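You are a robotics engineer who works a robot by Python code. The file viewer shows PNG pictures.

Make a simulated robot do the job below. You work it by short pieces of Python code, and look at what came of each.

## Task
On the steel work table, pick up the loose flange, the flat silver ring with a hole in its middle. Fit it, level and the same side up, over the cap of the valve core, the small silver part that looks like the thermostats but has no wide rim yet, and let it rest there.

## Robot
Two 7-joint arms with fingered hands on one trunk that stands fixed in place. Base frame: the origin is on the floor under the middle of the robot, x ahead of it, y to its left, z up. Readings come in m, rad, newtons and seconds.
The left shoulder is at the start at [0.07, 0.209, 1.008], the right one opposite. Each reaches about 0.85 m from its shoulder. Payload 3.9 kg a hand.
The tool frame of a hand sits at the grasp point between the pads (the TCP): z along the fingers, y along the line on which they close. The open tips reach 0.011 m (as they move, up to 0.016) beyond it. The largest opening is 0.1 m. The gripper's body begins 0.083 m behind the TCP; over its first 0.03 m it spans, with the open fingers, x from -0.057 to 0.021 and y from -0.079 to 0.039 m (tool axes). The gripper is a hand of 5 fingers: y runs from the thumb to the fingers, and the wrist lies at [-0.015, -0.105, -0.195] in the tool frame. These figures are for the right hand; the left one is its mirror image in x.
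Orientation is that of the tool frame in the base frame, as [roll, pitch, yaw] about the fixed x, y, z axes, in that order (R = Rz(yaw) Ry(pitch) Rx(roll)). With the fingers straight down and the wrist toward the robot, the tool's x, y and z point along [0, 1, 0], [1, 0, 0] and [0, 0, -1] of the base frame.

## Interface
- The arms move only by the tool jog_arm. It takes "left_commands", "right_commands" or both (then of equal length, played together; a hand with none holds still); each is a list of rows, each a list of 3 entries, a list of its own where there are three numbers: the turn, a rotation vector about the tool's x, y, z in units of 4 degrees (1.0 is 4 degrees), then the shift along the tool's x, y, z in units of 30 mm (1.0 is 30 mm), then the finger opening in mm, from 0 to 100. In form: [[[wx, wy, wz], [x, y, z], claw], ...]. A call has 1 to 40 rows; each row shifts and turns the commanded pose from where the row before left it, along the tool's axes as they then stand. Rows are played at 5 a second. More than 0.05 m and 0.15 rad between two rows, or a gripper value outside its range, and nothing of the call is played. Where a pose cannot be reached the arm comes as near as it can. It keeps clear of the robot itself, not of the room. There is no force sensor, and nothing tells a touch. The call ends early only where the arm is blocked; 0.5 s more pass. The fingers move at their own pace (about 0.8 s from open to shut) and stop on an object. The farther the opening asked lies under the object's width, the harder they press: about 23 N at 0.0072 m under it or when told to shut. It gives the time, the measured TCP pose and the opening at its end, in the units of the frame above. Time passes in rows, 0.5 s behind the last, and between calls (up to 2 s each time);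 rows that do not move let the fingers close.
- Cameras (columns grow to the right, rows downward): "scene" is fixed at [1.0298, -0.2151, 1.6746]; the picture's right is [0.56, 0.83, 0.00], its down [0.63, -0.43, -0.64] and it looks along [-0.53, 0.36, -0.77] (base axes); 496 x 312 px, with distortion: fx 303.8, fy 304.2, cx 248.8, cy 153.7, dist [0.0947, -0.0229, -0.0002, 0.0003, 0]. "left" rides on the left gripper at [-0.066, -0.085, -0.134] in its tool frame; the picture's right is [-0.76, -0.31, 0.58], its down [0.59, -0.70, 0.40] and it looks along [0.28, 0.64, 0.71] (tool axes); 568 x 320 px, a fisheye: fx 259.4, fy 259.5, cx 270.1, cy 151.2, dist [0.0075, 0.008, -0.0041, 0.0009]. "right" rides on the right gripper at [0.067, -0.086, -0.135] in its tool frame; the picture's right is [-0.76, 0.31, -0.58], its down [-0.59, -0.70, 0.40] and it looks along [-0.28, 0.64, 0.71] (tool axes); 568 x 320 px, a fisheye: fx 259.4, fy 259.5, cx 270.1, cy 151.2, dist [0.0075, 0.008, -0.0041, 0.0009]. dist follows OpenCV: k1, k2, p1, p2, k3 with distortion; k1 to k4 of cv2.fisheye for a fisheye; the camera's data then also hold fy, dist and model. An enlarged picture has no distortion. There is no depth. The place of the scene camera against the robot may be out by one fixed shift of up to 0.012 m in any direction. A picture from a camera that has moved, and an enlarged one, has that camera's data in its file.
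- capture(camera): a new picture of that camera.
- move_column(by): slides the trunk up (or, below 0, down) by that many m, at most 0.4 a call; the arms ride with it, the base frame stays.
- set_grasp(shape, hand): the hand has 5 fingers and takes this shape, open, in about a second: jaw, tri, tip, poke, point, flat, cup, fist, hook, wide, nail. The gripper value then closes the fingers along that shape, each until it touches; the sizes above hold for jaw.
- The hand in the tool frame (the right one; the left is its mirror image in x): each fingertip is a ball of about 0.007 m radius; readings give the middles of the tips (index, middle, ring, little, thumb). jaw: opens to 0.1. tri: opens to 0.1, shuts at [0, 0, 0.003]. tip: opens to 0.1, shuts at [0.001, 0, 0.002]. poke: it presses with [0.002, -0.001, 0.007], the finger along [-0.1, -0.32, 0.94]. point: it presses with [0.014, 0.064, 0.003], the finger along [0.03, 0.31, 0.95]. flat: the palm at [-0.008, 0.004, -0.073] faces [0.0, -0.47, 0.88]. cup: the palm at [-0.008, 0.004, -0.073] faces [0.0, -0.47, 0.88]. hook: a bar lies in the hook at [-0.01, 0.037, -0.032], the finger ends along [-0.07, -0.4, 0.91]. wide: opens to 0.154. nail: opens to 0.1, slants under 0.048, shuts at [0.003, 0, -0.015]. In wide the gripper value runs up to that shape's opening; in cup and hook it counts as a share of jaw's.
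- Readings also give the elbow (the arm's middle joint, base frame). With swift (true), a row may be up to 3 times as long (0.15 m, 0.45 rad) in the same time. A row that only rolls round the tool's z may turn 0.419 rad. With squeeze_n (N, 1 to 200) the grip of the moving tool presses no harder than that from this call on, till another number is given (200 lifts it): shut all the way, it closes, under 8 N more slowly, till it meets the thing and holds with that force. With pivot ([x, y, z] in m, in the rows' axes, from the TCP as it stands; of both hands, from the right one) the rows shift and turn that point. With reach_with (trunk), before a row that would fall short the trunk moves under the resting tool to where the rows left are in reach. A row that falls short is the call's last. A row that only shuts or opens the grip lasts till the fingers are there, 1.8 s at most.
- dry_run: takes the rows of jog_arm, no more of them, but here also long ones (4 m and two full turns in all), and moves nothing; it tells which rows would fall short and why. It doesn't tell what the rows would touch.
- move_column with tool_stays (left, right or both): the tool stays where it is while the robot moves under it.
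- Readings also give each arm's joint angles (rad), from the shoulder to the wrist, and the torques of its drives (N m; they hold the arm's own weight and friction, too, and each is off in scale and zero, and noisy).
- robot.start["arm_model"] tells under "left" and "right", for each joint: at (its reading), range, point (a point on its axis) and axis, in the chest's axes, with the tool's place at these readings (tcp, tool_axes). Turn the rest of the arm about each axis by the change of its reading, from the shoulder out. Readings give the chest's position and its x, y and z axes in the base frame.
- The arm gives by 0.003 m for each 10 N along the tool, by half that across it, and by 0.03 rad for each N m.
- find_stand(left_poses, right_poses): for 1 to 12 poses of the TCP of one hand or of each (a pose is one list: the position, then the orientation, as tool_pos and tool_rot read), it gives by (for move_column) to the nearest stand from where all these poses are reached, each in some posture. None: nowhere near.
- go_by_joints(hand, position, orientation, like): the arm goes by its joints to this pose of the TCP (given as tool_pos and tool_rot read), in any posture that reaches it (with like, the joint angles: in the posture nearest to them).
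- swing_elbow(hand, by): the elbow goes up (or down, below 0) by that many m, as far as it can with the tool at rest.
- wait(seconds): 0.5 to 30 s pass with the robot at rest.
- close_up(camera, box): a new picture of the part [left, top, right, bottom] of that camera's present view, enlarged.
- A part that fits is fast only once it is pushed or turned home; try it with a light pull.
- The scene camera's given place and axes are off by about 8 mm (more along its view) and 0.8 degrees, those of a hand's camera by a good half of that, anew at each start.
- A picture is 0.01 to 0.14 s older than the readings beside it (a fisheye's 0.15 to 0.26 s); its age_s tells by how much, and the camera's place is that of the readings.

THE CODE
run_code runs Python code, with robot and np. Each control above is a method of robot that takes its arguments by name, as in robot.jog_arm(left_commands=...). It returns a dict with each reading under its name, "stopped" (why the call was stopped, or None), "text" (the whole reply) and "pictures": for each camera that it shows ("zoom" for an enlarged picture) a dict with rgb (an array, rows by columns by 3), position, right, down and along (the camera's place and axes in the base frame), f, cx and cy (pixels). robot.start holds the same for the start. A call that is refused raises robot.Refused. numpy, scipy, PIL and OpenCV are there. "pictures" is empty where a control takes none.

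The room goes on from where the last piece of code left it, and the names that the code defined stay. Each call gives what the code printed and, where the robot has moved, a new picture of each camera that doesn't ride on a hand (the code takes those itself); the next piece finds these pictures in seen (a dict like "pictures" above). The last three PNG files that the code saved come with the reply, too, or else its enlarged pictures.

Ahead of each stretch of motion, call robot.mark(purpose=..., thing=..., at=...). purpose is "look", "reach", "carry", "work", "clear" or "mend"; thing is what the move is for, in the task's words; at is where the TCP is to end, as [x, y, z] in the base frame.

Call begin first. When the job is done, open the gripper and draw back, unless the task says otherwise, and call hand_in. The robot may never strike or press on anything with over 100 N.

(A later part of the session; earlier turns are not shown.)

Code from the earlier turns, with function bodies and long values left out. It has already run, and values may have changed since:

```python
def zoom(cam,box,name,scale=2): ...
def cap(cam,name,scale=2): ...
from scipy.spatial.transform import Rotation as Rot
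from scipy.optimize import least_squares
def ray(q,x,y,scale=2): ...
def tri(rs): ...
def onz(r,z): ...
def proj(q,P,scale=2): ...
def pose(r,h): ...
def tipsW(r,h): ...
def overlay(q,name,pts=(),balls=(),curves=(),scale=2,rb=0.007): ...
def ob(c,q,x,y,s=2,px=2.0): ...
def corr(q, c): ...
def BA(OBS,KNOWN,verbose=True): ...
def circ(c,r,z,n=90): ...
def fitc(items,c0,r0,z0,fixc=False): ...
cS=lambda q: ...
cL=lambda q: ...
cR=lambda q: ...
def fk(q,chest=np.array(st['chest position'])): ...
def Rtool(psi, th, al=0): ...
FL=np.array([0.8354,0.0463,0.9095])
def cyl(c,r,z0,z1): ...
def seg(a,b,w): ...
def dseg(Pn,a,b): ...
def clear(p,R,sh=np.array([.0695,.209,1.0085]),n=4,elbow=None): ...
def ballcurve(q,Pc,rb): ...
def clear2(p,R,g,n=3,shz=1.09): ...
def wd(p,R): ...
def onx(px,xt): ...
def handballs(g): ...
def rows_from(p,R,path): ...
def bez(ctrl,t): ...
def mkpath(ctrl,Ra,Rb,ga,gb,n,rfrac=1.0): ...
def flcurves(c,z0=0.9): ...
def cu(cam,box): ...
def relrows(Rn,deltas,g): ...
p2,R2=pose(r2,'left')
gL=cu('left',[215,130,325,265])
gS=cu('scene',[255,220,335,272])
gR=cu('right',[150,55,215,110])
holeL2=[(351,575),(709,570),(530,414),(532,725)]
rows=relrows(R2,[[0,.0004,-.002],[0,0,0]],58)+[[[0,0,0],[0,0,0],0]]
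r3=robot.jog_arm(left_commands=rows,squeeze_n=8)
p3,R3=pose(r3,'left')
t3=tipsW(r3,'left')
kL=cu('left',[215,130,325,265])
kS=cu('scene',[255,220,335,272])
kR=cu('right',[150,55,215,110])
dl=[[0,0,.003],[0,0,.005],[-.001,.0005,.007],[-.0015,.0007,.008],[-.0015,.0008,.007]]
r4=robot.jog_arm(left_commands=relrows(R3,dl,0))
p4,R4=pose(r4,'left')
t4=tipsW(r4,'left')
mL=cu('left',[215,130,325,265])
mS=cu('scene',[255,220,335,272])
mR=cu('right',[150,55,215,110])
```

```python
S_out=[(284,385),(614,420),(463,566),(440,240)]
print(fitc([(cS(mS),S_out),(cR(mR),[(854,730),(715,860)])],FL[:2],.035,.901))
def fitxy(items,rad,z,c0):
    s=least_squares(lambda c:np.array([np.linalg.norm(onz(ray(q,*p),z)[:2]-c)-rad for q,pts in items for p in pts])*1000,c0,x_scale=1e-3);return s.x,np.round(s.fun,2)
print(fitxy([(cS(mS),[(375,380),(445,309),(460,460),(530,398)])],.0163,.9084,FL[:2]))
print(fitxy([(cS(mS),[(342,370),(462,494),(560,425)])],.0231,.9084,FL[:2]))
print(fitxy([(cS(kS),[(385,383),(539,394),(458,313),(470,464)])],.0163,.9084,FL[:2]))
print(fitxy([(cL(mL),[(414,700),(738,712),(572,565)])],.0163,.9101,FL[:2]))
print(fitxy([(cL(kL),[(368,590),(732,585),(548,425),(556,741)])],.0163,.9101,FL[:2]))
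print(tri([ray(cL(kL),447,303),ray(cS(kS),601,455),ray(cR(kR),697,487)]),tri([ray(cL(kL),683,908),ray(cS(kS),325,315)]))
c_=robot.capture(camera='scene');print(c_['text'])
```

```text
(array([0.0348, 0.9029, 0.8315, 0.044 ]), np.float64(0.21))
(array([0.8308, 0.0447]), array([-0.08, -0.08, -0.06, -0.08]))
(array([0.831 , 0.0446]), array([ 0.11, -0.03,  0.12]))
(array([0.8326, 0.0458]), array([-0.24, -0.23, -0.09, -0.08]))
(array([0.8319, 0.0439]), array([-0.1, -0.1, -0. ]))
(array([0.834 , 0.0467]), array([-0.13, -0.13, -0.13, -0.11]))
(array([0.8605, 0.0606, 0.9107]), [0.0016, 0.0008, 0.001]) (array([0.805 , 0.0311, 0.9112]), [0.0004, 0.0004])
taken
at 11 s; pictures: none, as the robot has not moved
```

```python
robot.mark(purpose='mend',thing='loose flange',at=[0.8319,0.0478,0.9115])
def pathrel(pn,Rn,items):
    # items: (cumulative shift, cumulative rotvec in base, grip)
    return rows_from(pn,Rn,[(pn+np.array(d),Rot.from_rotvec(w).as_matrix()@Rn,g) for d,w,g in items])
w=np.cross(R4[:,1],[0,0,1.])*np.radians(.8)
D=np.array([.8319-p4[0],.0478-p4[1],-.0303])
items=[(D*[.3,.3,.05],w*.3,53),(D*[.7,.7,.17],w*.7,53),(D*[1,1,.35],w,53),(D*[1,1,.55],w,53),(D*[1,1,.75],w,53),(D*[1,1,.9],w,53),(D,w,53)]
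r5=robot.jog_arm(left_commands=pathrel(p4,R4,items),squeeze_n=14);print(r5['text'])
p5,R5=pose(r5,'left');t5=tipsW(r5,'left');print(p5-p4,t5)
nL=cu('left',[215,130,325,265]);nS=cu('scene',[255,220,335,272]);nR=cu('right',[150,55,215,110])
FL2=np.array([.8309,.0446])
overlay(cL(nL),'a.png',balls=t5[[0,4]])
overlay(cS(nS),'b.png',balls=t5[[0,4]],curves=flcurves(FL2))
overlay(cR(nR),'c.png',balls=t5[[0,4]])
```

```text
time: 13.4
left_tool_pos: [0.8313, 0.0463, 0.9121]
left_tool_rot: [3.126, 0.688, 2.029]
left_finger_gap: 0.0549
left_shape: tip
left_fingertips: [[-0.0002, 0.0319, 0.0042], [0.0087, -0.0123, -0.0335], [0.0226, -0.0169, -0.0411], [0.033, -0.0158, -0.0499], [-0.001, -0.032, 0.0028]]
left_joint angles: [1.824, 0.127, 0.988, 0.606, -1.019, -0.684, 1.382]
left_joint torques: [23.49, 0.76, 3.06, -5.11, -0.28, 0.18, -0.04]
left_elbow: [0.3533, 0.2189, 1.0609]
right_tool_pos: [0.5152, -0.1478, 1.2577]
right_tool_rot: [3.141, 0.0, 1.714]
right_finger_gap: 0.1
right_shape: jaw
right_fingertips: [[0.0064, 0.0559, -0.0005], [-0.0116, 0.0565, 0.0032], [-0.0285, 0.0565, 0.0001], [-0.0427, 0.0533, -0.0211], [0.0, -0.0582, 0.0021]]
right_joint angles: [2.951, 0.332, 0.651, 1.108, -0.079, -1.7, 0.771]
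right_joint torques: [9.72, -0.72, 3.42, -6.15, -0.1, 0.42, 0.11]
right_elbow: [0.1452, -0.2838, 1.2756]
left joints allow a turn about the tool's z of: [0.524, -0.175]
trunk travel left (down, up): [-0.65, 0.19]
chest position: [-0.001, -0.0008, 1.0059]
chest axes: [[1.0, 0.0, 0.0006], [0.0, 1.0, 0.0001], [-0.0006, -0.0001, 1.0]]
[ 0.0004 -0.0058 -0.0284] [[0.8611 0.0582 0.9094]
 [0.8075 0.0656 0.9323]
 [0.7964 0.0775 0.9293]
 [0.7912 0.0901 0.9295]
 [0.8039 0.0296 0.9102]]
at 13 s; pictures: scene, a.png, b.png, c.png
```

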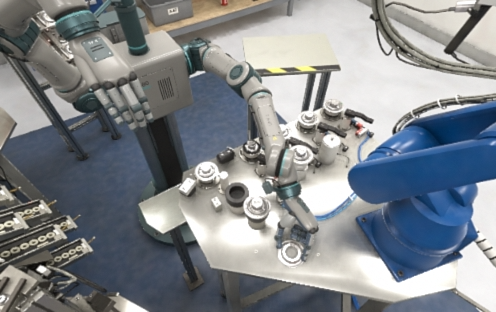

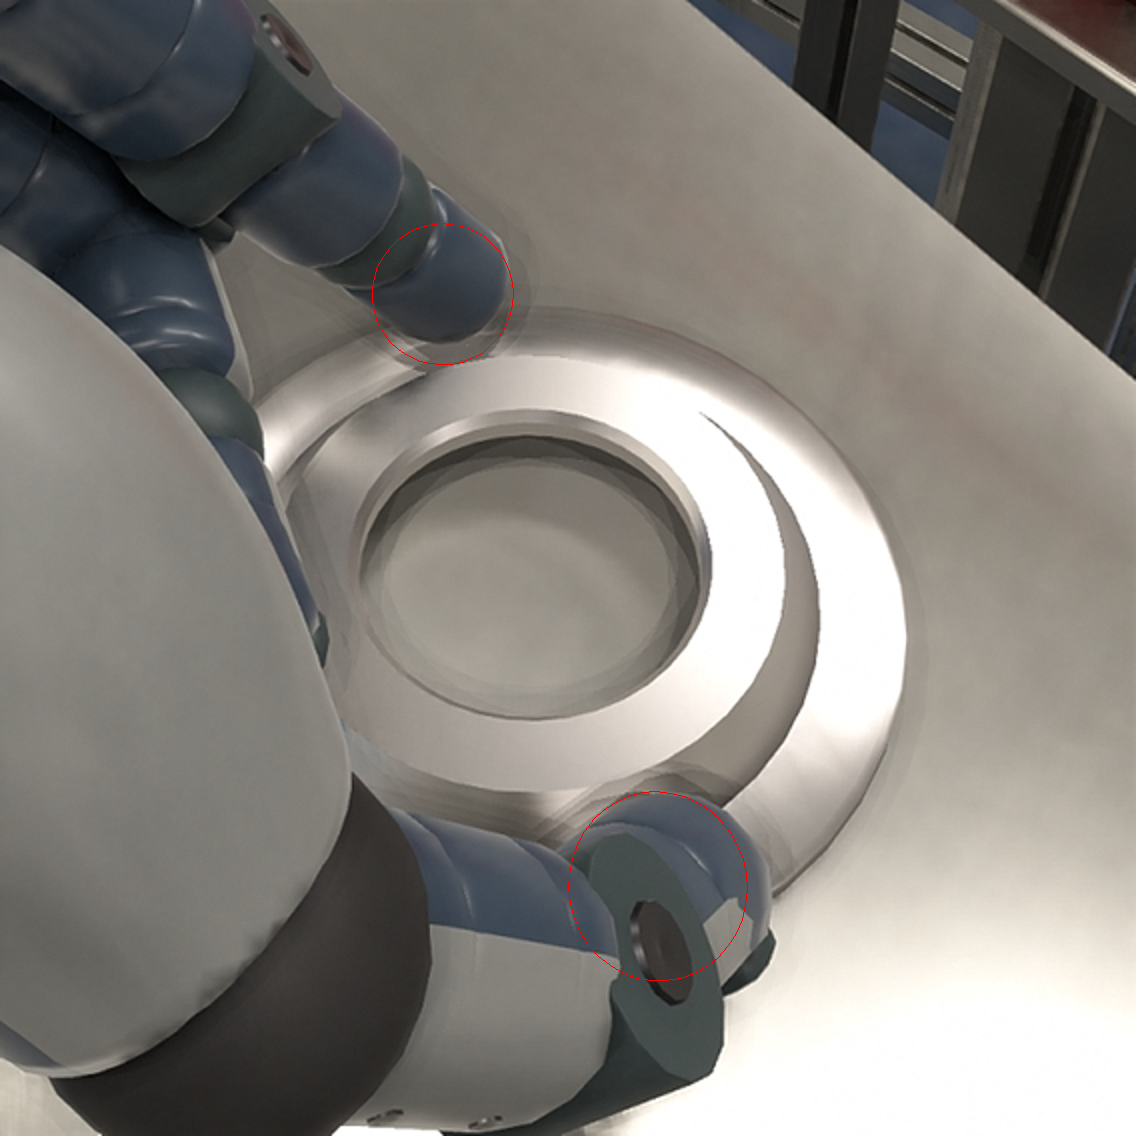

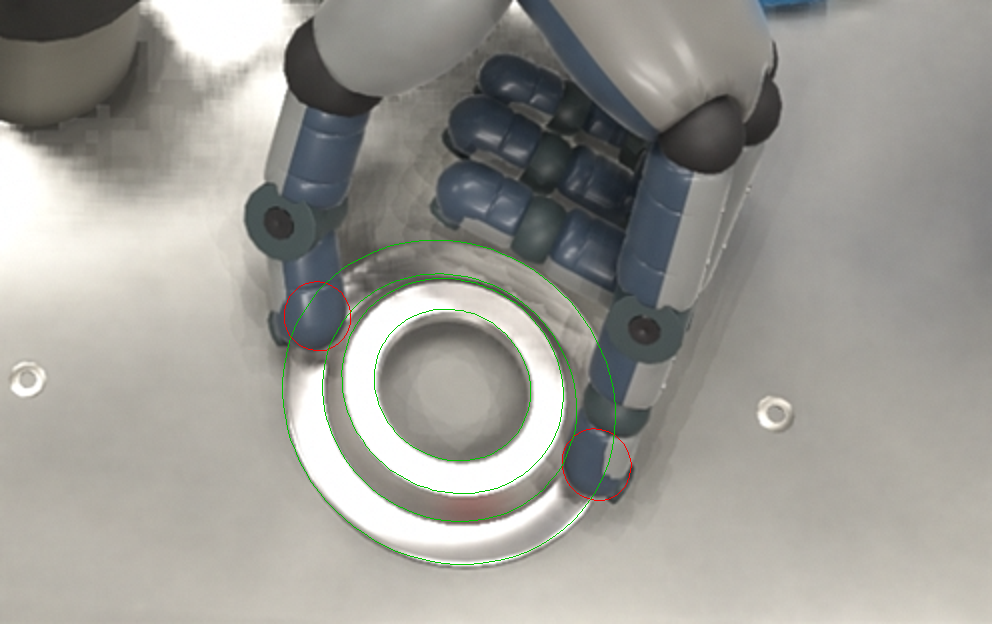

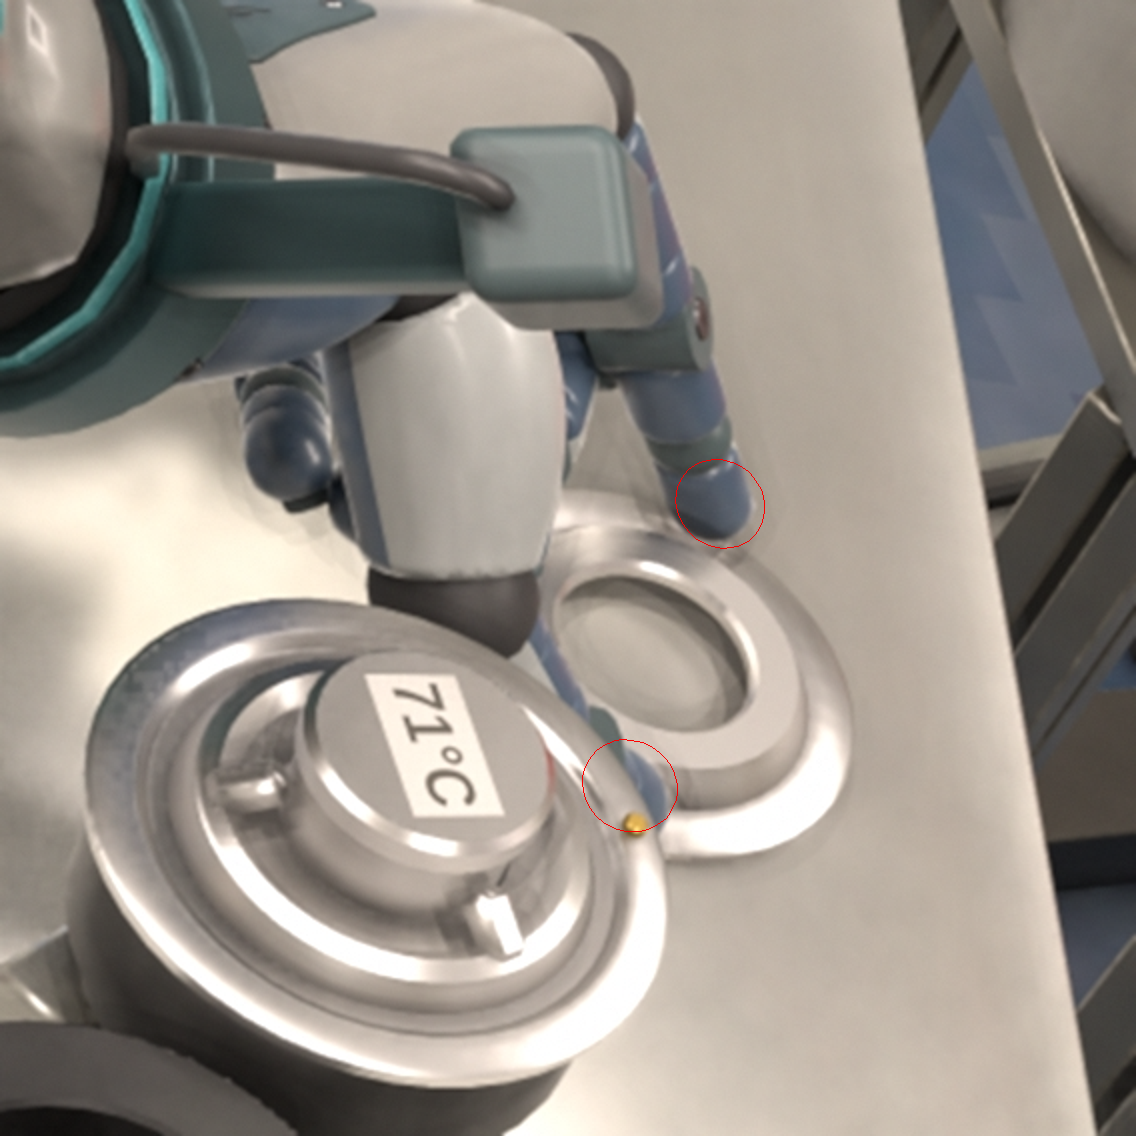

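```python
r6=robot.jog_arm(left_commands=[[[0,0,0],[0,0,0],0]]*5,squeeze_n=14);print(r6['text'])
p6,R6=pose(r6,'left');t6=tipsW(r6,'left');print(p6-p5,t6)
oL=cu('left',[215,130,325,265]);oS=cu('scene',[255,220,335,272]);oR=cu('right',[150,55,215,110])
overlay(cL(oL),'a.png',balls=t6[[0,4]])
overlay(cS(oS),'b.png',balls=t6[[0,4]],curves=flcurves(FL2))
overlay(cR(oR),'c.png')
```

```text
time: 14.9
left_tool_pos: [0.8325, 0.0475, 0.9124]
left_tool_rot: [3.126, 0.685, 2.029]
left_finger_gap: 0.0187
left_shape: tip
left_fingertips: [[-0.0014, 0.0156, 0.0023], [0.0077, -0.0126, -0.0337], [0.0239, -0.0166, -0.0418], [0.033, -0.0158, -0.0499], [-0.001, -0.0109, 0.0019]]
left_joint angles: [1.824, 0.126, 0.988, 0.606, -1.021, -0.684, 1.384]
left_joint torques: [23.73, 0.19, 3.49, -5.1, -0.21, 0.23, -0.08]
left_elbow: [0.3538, 0.22, 1.0638]
right_tool_pos: [0.5155, -0.1478, 1.2576]
right_tool_rot: [3.141, 0.0, 1.714]
right_finger_gap: 0.1
right_shape: jaw
right_fingertips: [[0.0064, 0.0559, -0.0005], [-0.0116, 0.0565, 0.0032], [-0.0285, 0.0565, 0.0001], [-0.0427, 0.0533, -0.0211], [0.0, -0.0582, 0.0021]]
right_joint angles: [2.951, 0.332, 0.651, 1.108, -0.079, -1.7, 0.771]
right_joint torques: [8.99, -1.23, 3.48, -6.77, -0.05, 0.32, 0.11]
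right_elbow: [0.1452, -0.2838, 1.2756]
left joints allow a turn about the tool's z of: [0.524, -0.175]
trunk travel left (down, up): [-0.65, 0.19]
chest position: [-0.0007, -0.0007, 1.0057]
chest axes: [[1.0, -0.0001, 0.0003], [0.0001, 1.0, 0.0], [-0.0003, 0.0, 1.0]]
[0.0012 0.0012 0.0003] [[0.8476 0.0523 0.9117]
 [0.8087 0.0661 0.9335]
 [0.7972 0.08   0.9294]
 [0.7924 0.0913 0.93  ]
 [0.8237 0.0408 0.9114]]
at 15 s; pictures: scene, a.png, b.png, c.png
```

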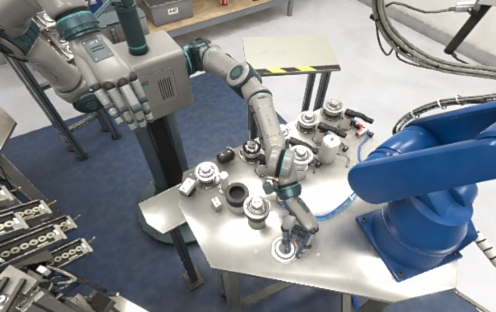

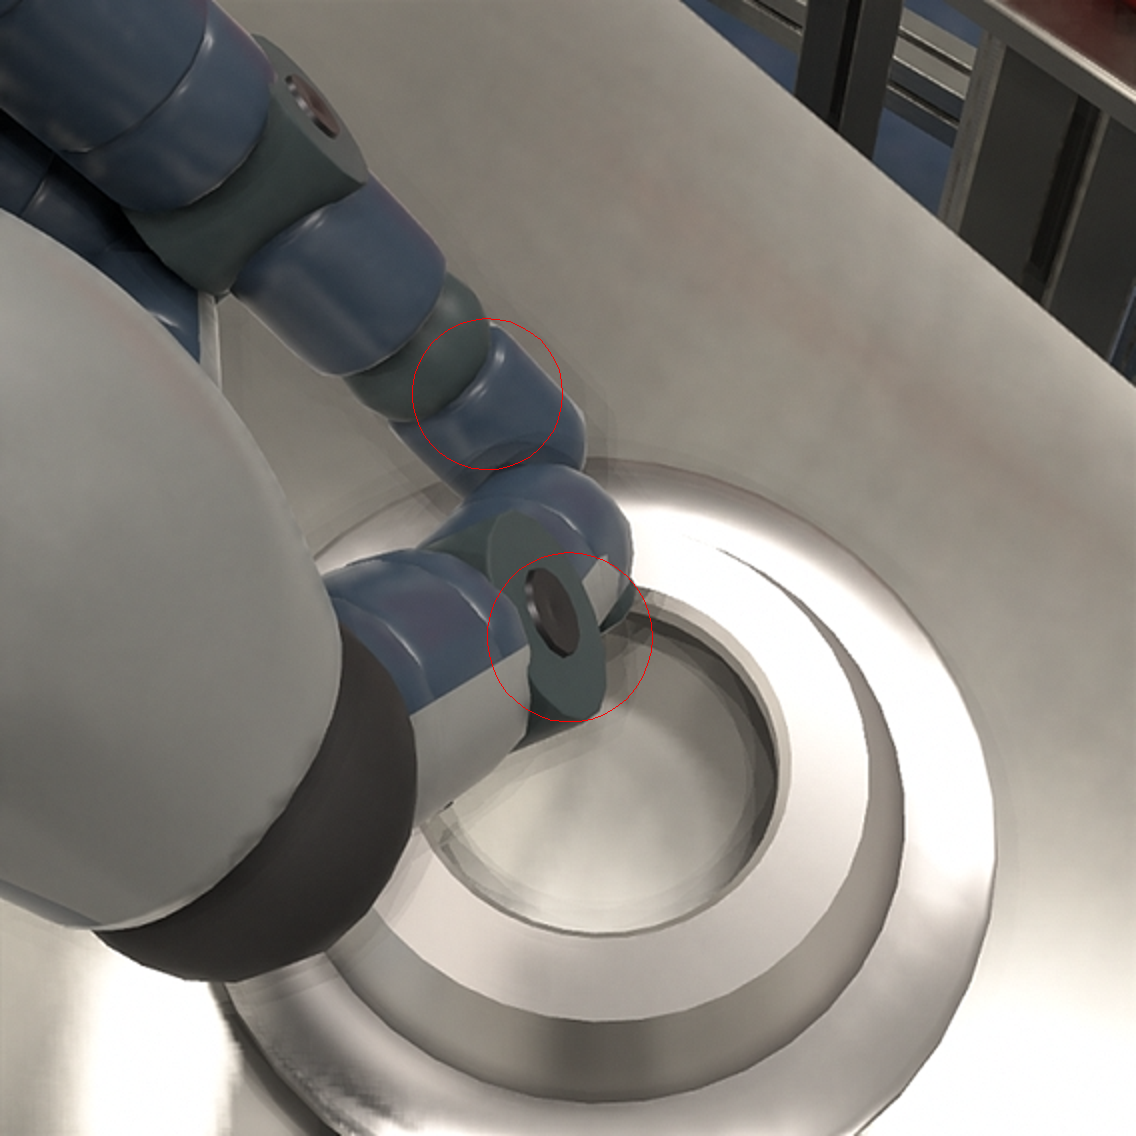

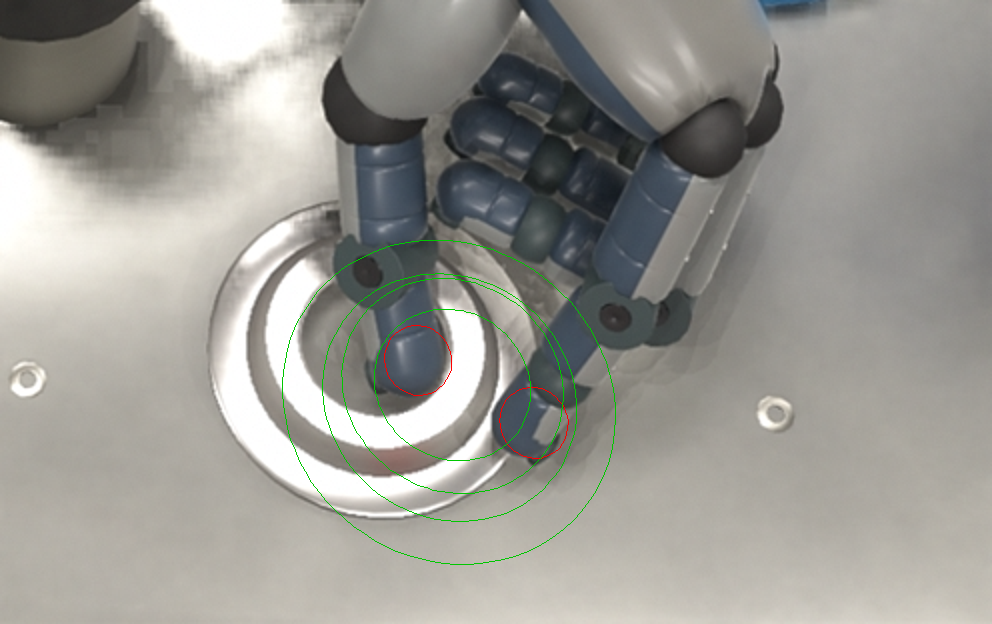

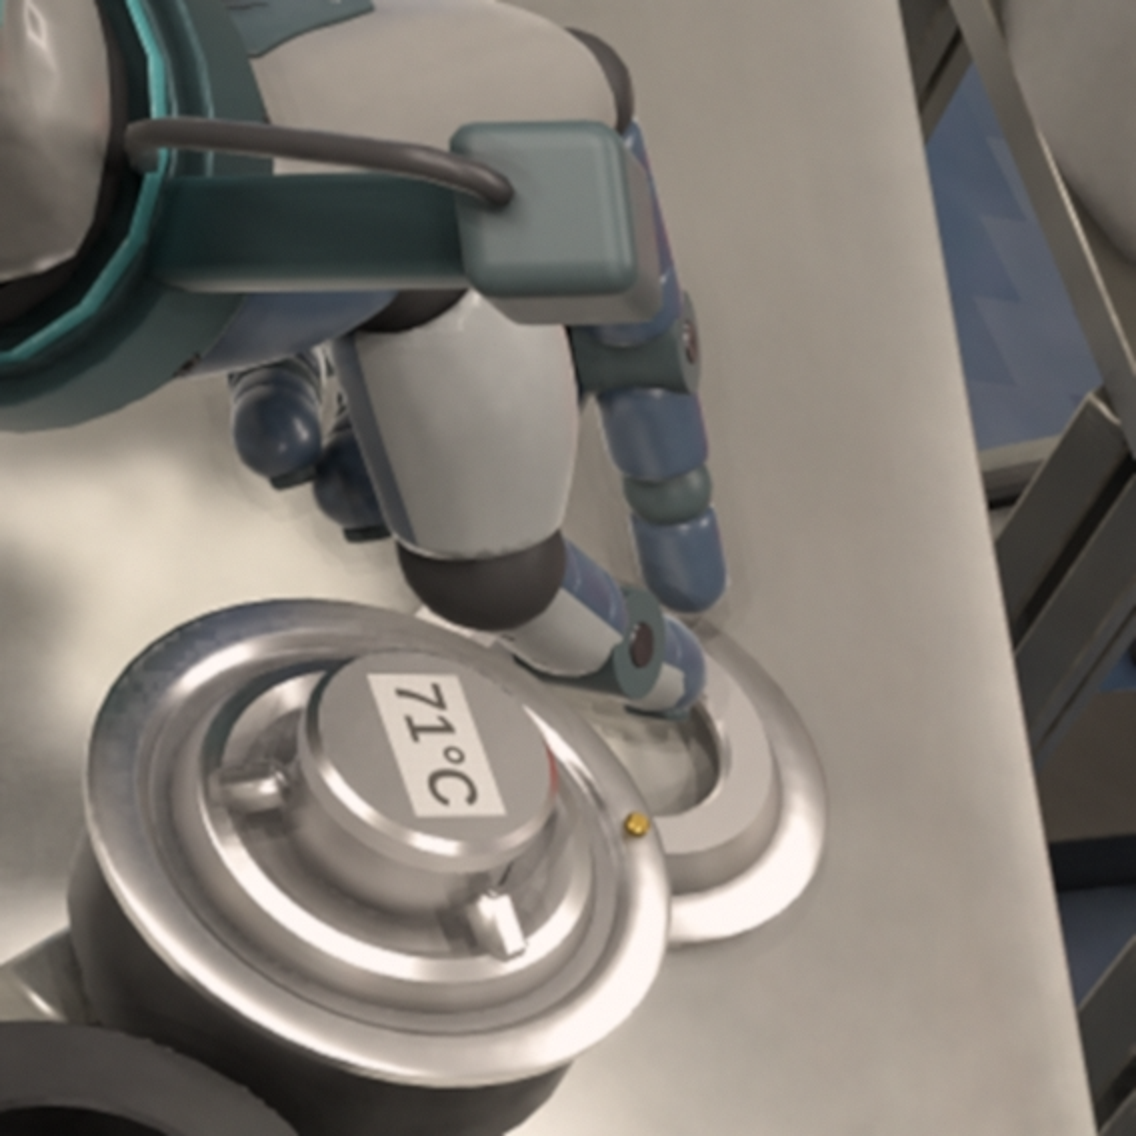

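```python
pL=cu('left',[215,130,335,275]);pS=cu('scene',[250,220,330,272]);pR=cu('right',[150,55,215,110])
overlay(cL(pL),'a.png',balls=t6[[0,4]]);overlay(cS(pS),'b.png',balls=t6[[0,4]]);overlay(cR(pR),'c.png')
for nm,(qL,qS,qR),i,t,fc_ in [('n',(nL,nS,nR),[(440,277),(596,463),(710,495)],[(672,890),(313,317)],FL2),('k',(kL,kS,kR),[(447,303),(601,455),(697,487)],[(683,908),(325,315)],np.array([.8326,.0458]))]:
    a=tri([ray(cL(qL),*i[0]),ray(cS(qS),*i[1]),ray(cR(qR),*i[2])])[0];b=tri([ray(cL(qL),*t[0]),ray(cS(qS),*t[1])])[0]
    print(nm,a,np.linalg.norm(a[:2]-fc_),b,np.linalg.norm(b[:2]-fc_))
print(fitc([(cL(nL),[(350,570),(711,567),(532,409),(534,720)]),(cS(nS),[(375,380),(445,309),(460,460),(530,398)])],FL2,.0163,.9084))
print(fitc([(cL(nL),[(905,640),(570,307),(800,870)]),(cS(nS),[(284,385),(463,566)])],FL2,.035,.901))
print(fitc([(cL(nL),[(819,620),(790,500),(760,765)]),(cS(nS),[(324,375),(464,522)])],FL2,.0267,.9025))
print(fitc([(cL(nL),[(785,570),(530,792),(535,354)]),(cS(nS),[(343,372),(462,494),(564,400)])],FL2,.0231,.9084))
```

```text
n [0.861  0.0589 0.9104] 0.03328829959191742 [0.8036 0.0285 0.9106] 0.03169667686169087
k [0.8605 0.0606 0.9107] 0.03160914917249984 [0.805  0.0311 0.9112] 0.031236672184191332
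(array([0.0161, 0.911 , 0.8315, 0.0441]), np.float64(0.23))
(array([0.0355, 0.9026, 0.832 , 0.0456]), np.float64(0.47))
(array([0.0301, 0.9061, 0.8315, 0.0487]), np.float64(0.22))
(array([0.0227, 0.9105, 0.8319, 0.0441]), np.float64(0.36))
at 15 s; pictures: a.png, b.png, c.png
```

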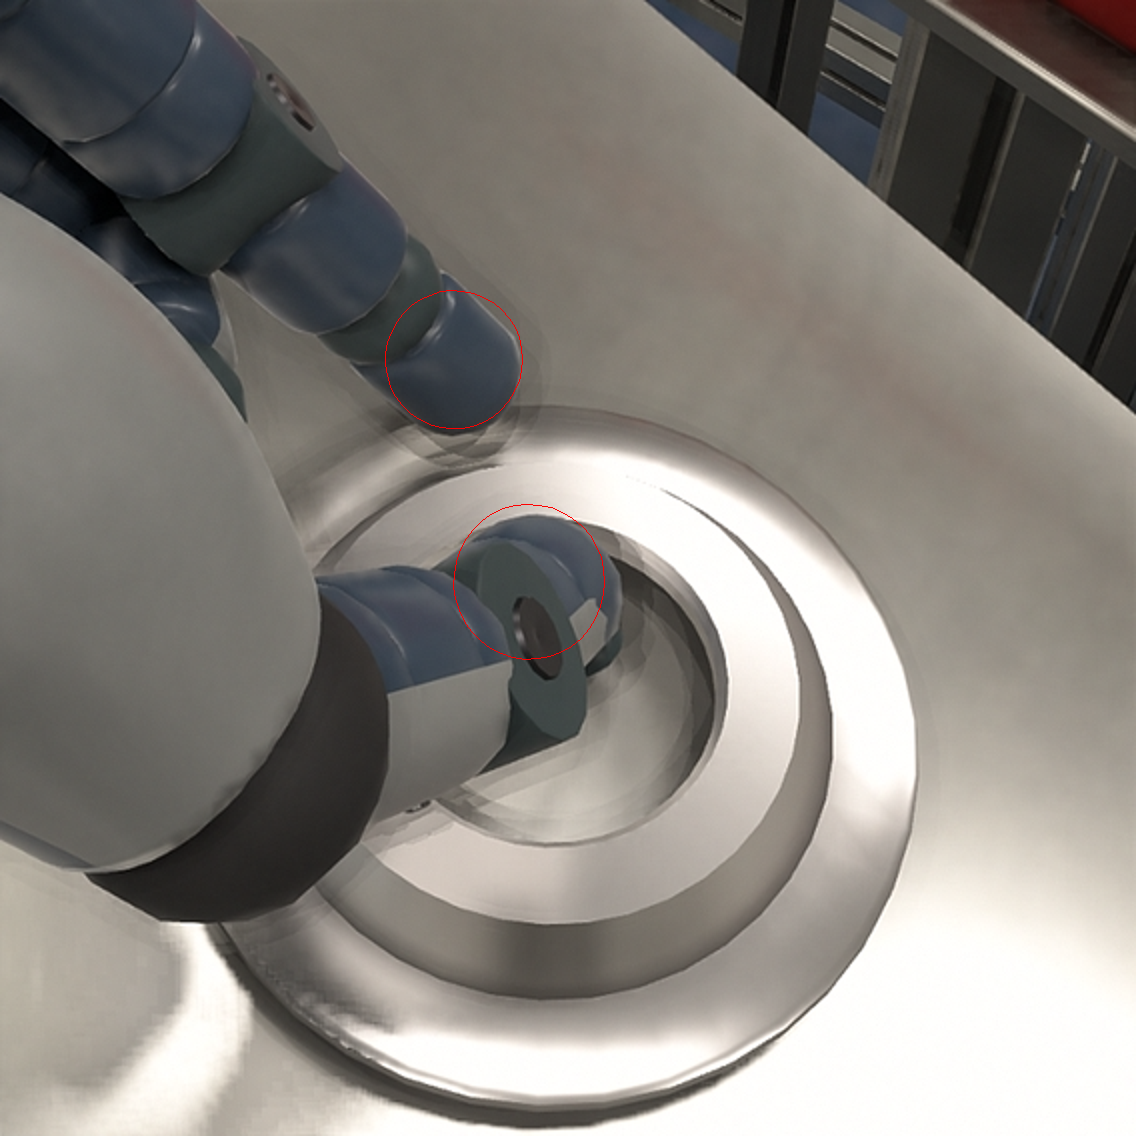

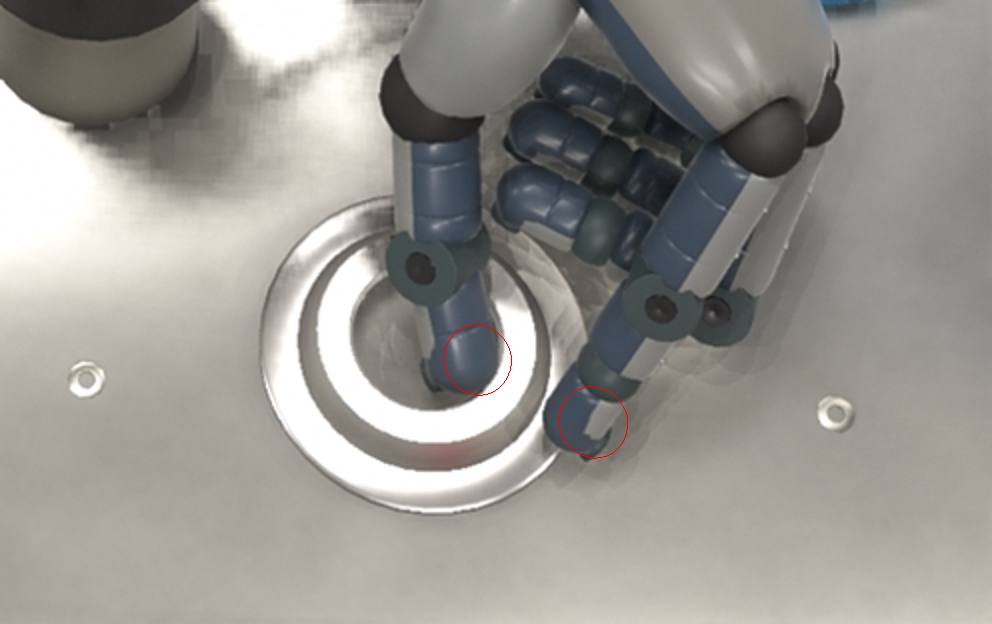

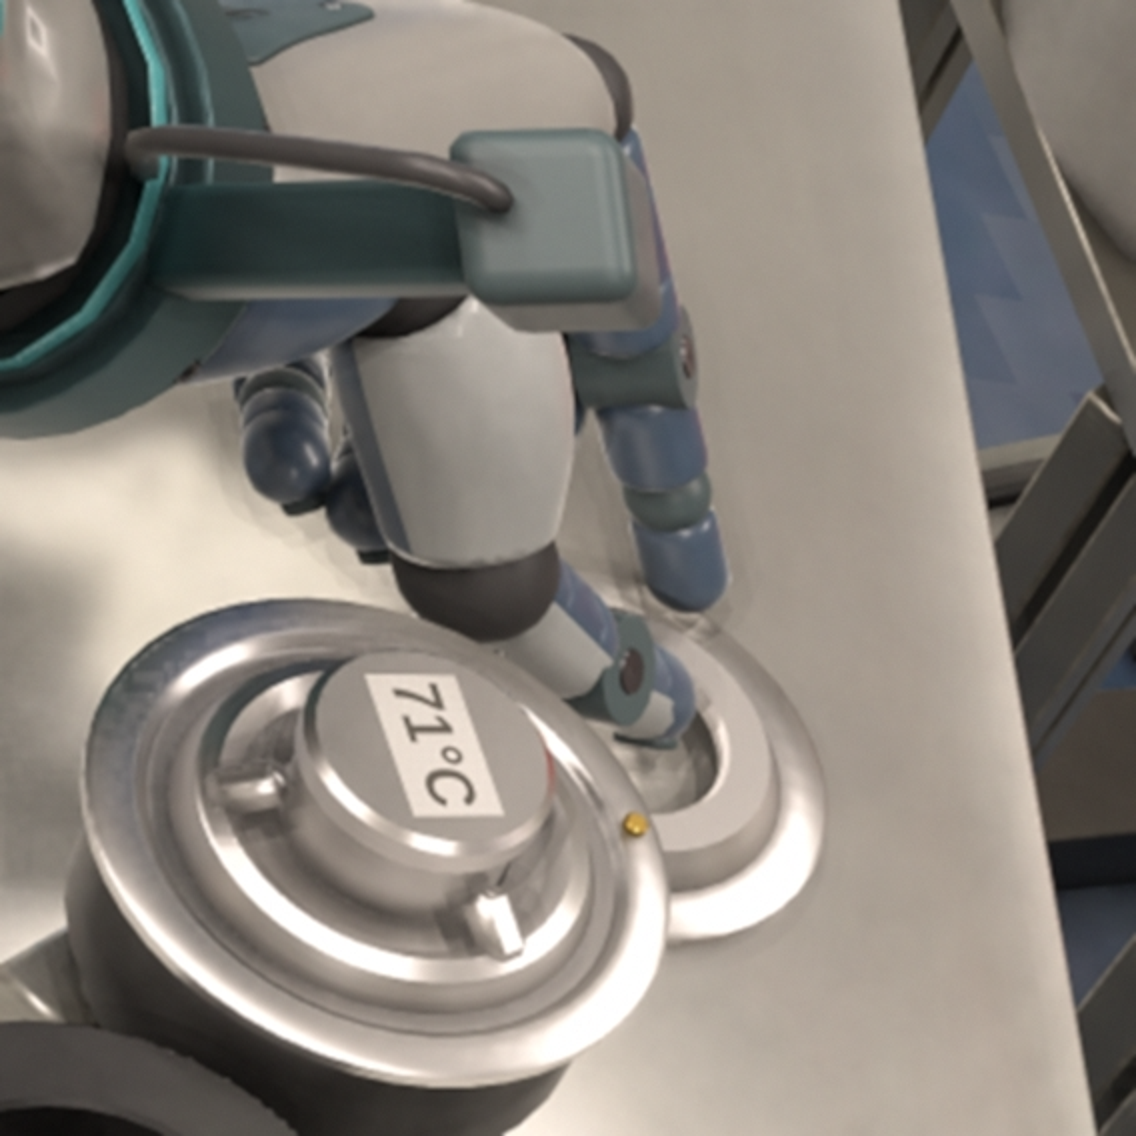

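```python
r7=robot.wait(seconds=1.0);print(r7['text'])
p7,R7=pose(r7,'left');t7=tipsW(r7,'left');print(t7)
pL=cu('left',[215,130,335,275]);pS=cu('scene',[250,220,330,272]);pR=cu('right',[150,55,215,110])
overlay(cL(pL),'a.png',balls=t7[[0,4]]);overlay(cS(pS),'b.png',balls=t7[[0,4]]);overlay(cR(pR),'c.png')
```

```text
time: 16.4
left_tool_pos: [0.8324, 0.0475, 0.9125]
left_tool_rot: [3.126, 0.685, 2.029]
left_finger_gap: 0.0142
left_shape: tip
left_fingertips: [[-0.0016, 0.0128, 0.0031], [0.008, -0.0113, -0.0326], [0.0238, -0.0169, -0.0411], [0.0332, -0.016, -0.0494], [-0.0004, -0.0119, 0.002]]
left_joint angles: [1.824, 0.126, 0.988, 0.606, -1.019, -0.686, 1.382]
left_joint torques: [24.15, 0.06, 3.43, -5.03, -0.22, 0.36, -0.04]
left_elbow: [0.3545, 0.2216, 1.0665]
right_tool_pos: [0.5156, -0.1477, 1.2577]
right_tool_rot: [3.141, 0.0, 1.714]
right_finger_gap: 0.1
right_shape: jaw
right_fingertips: [[0.0064, 0.0559, -0.0005], [-0.0116, 0.0565, 0.0032], [-0.0285, 0.0565, 0.0001], [-0.0427, 0.0533, -0.0211], [0.0, -0.0582, 0.0021]]
right_joint angles: [2.951, 0.332, 0.651, 1.108, -0.079, -1.7, 0.771]
right_joint torques: [9.2, -0.86, 3.4, -6.48, -0.07, 0.4, 0.12]
right_elbow: [0.1452, -0.2838, 1.2756]
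trunk travel left (down, up): [-0.65, 0.19]
chest position: [-0.0007, -0.0007, 1.0058]
chest axes: [[1.0, 0.0, 0.0003], [0.0, 1.0, 0.0], [-0.0003, 0.0, 1.0]]
[[0.8453 0.0504 0.9113]
 [0.81   0.0662 0.9325]
 [0.7971 0.0794 0.9291]
 [0.7922 0.091  0.9296]
 [0.8225 0.0407 0.9111]]
at 16 s; pictures: scene, a.png, b.png, c.png
```

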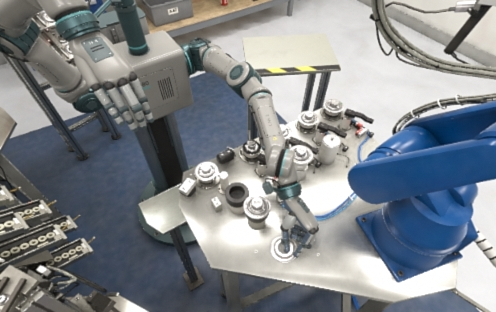

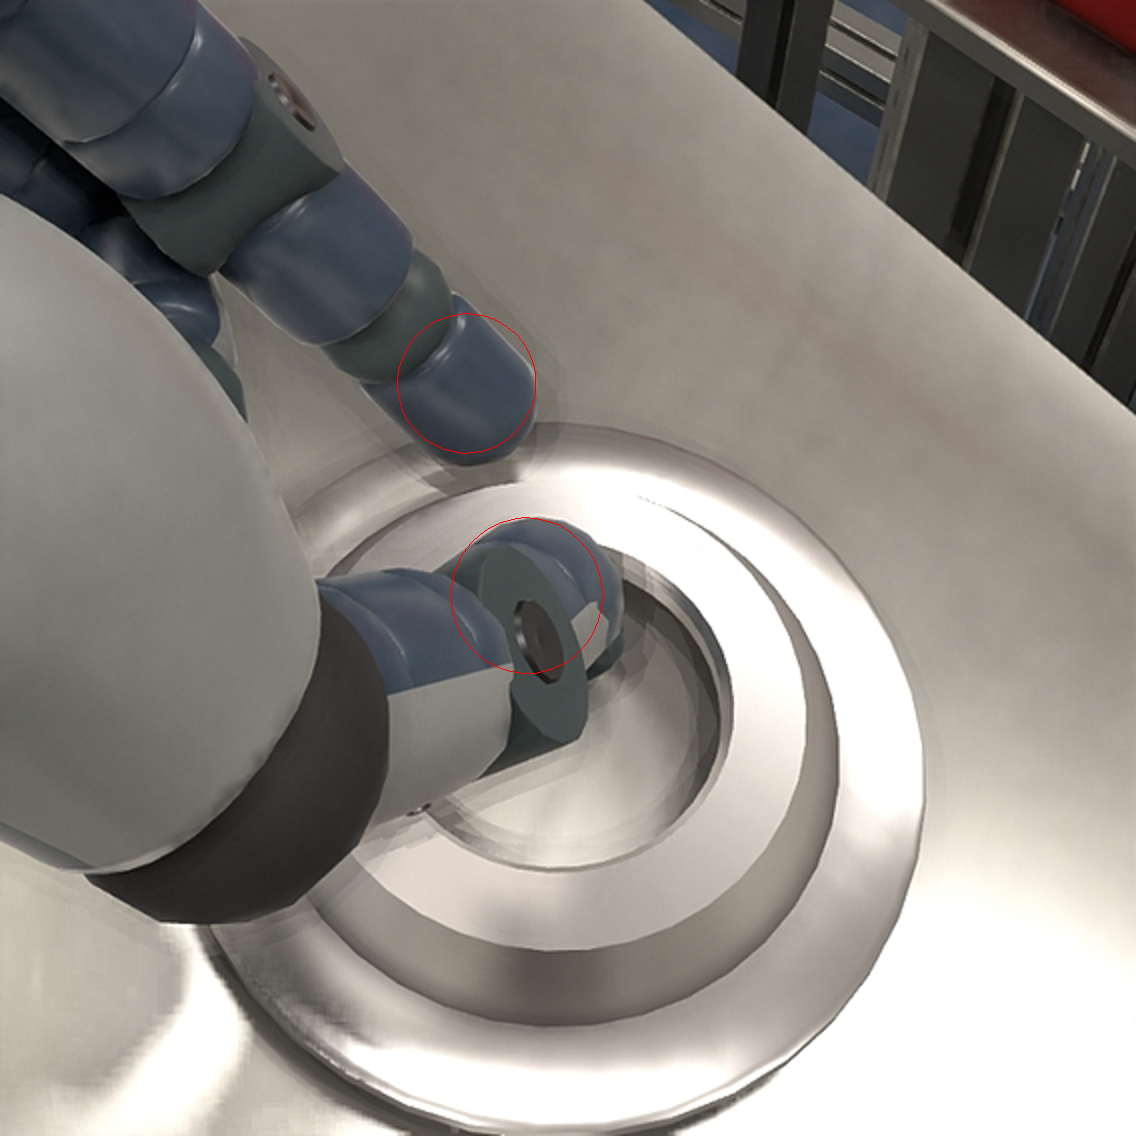

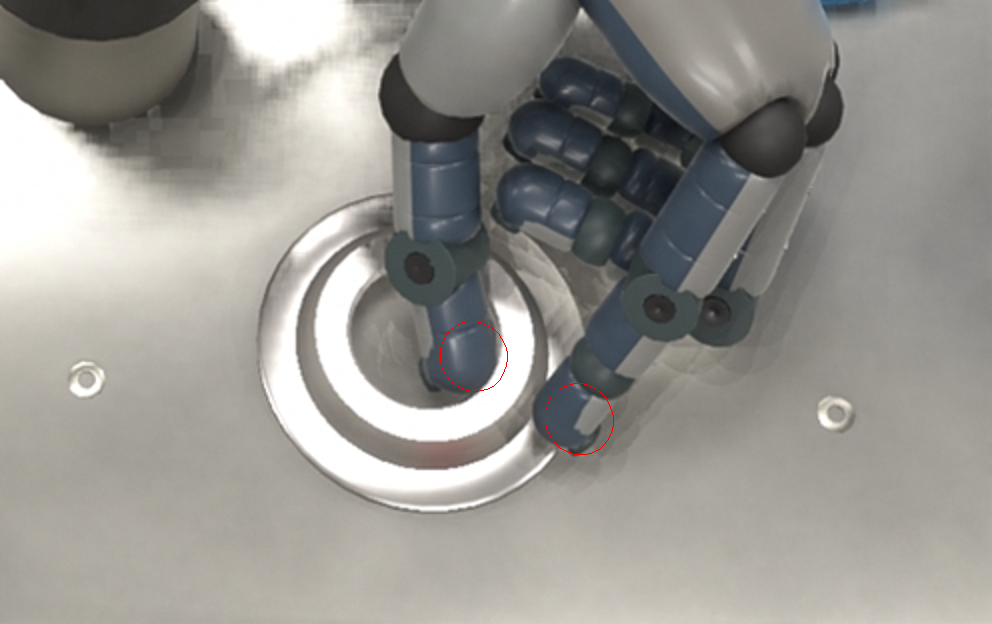

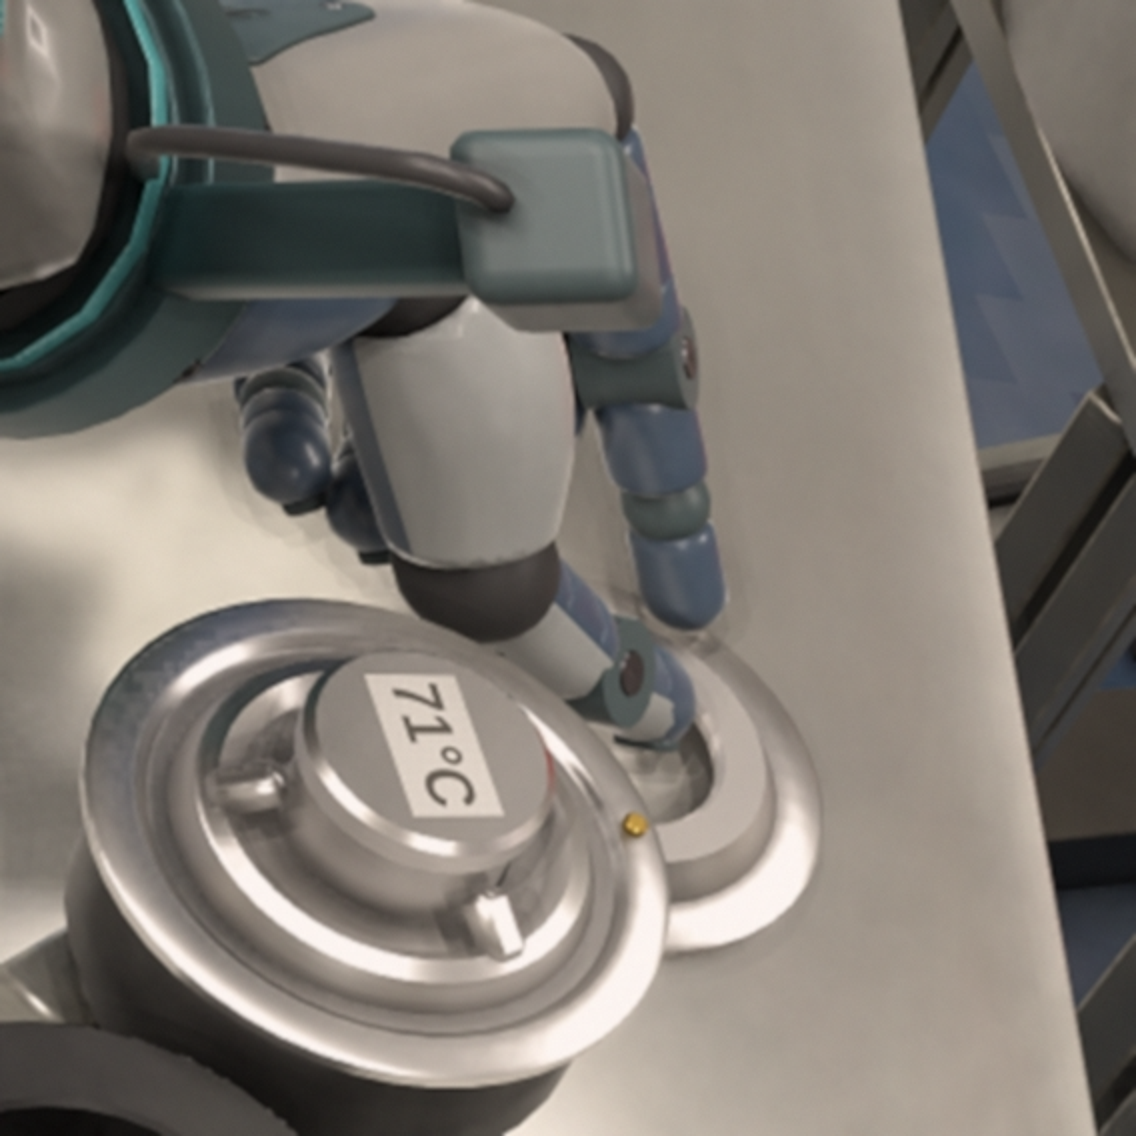

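```python
a,e=tri([ray(cL(pL),469,396),ray(cS(pS),568,419),ray(cR(pR),682,585)]);a2=tri([ray(cL(pL),469,396),ray(cS(pS),568,419)])[0]
b,e2=tri([ray(cL(pL),547,595),ray(cS(pS),462,362)])
f1=fitc([(cL(pL),[(734,715),(560,870),(690,608),(450,835)]),(cS(pS),[(347,325),(432,408),(375,268)])],[.812,.038],.0163,.9084)
f2=fitc([(cL(pL),[(806,715),(565,950),(540,478),(400,900)]),(cS(pS),[(314,322),(435,441),(534,345)])],[.812,.038],.0231,.9084)
f3=fitc([(cL(pL),[(925,770),(560,422),(350,1080),(800,1055)]),(cS(pS),[(258,338),(435,512),(392,194)])],[.812,.038],.035,.901)
print(f1,f2,f3,sep='\n');fc_=f2[0][2:]
print(a,e,a2,np.linalg.norm(a2[:2]-fc_),b,e2,np.linalg.norm(b[:2]-fc_))
z1=zoom('scene',[268,232,318,264],'a.png');z2_=zoom('left',[235,165,285,225],'b.png')
```

```text
(array([0.0159, 0.9111, 0.8124, 0.0359]), np.float64(0.74))
(array([0.0227, 0.911 , 0.8131, 0.0359]), np.float64(0.73))
(array([0.0348, 0.9031, 0.8135, 0.0366]), np.float64(0.59))
[0.8439 0.0497 0.9108] [0.0003, 0.001, 0.0008] [0.8439 0.0494 0.9106] 0.033646562374882824 [0.8223 0.0384 0.9115] [0.0005, 0.0005] 0.00957171699230062
a.png {'position': array([ 1.0298, -0.2151,  1.6746]), 'right': array([0.5638, 0.8259, 0.    ]), 'down': array([ 0.6345, -0.4331, -0.6402]), 'along': array([-0.5288,  0.3609, -0.7682]), 'f': 3010.6, 'cx': -185.1, 'cy': -766.8, 'age_s': 0.046}
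b.png {'position': array([0.7394, 0.038 , 1.0554]), 'right': array([ 0.1567, -0.9873,  0.0286]), 'down': array([-0.7116, -0.1329, -0.69  ]), 'along': array([ 0.6849,  0.0877, -0.7233]), 'f': 2118.9, 'cx': 369.3, 'cy': -84.1, 'age_s': 0.217}
at 16 s; pictures: a.png, b.png
```

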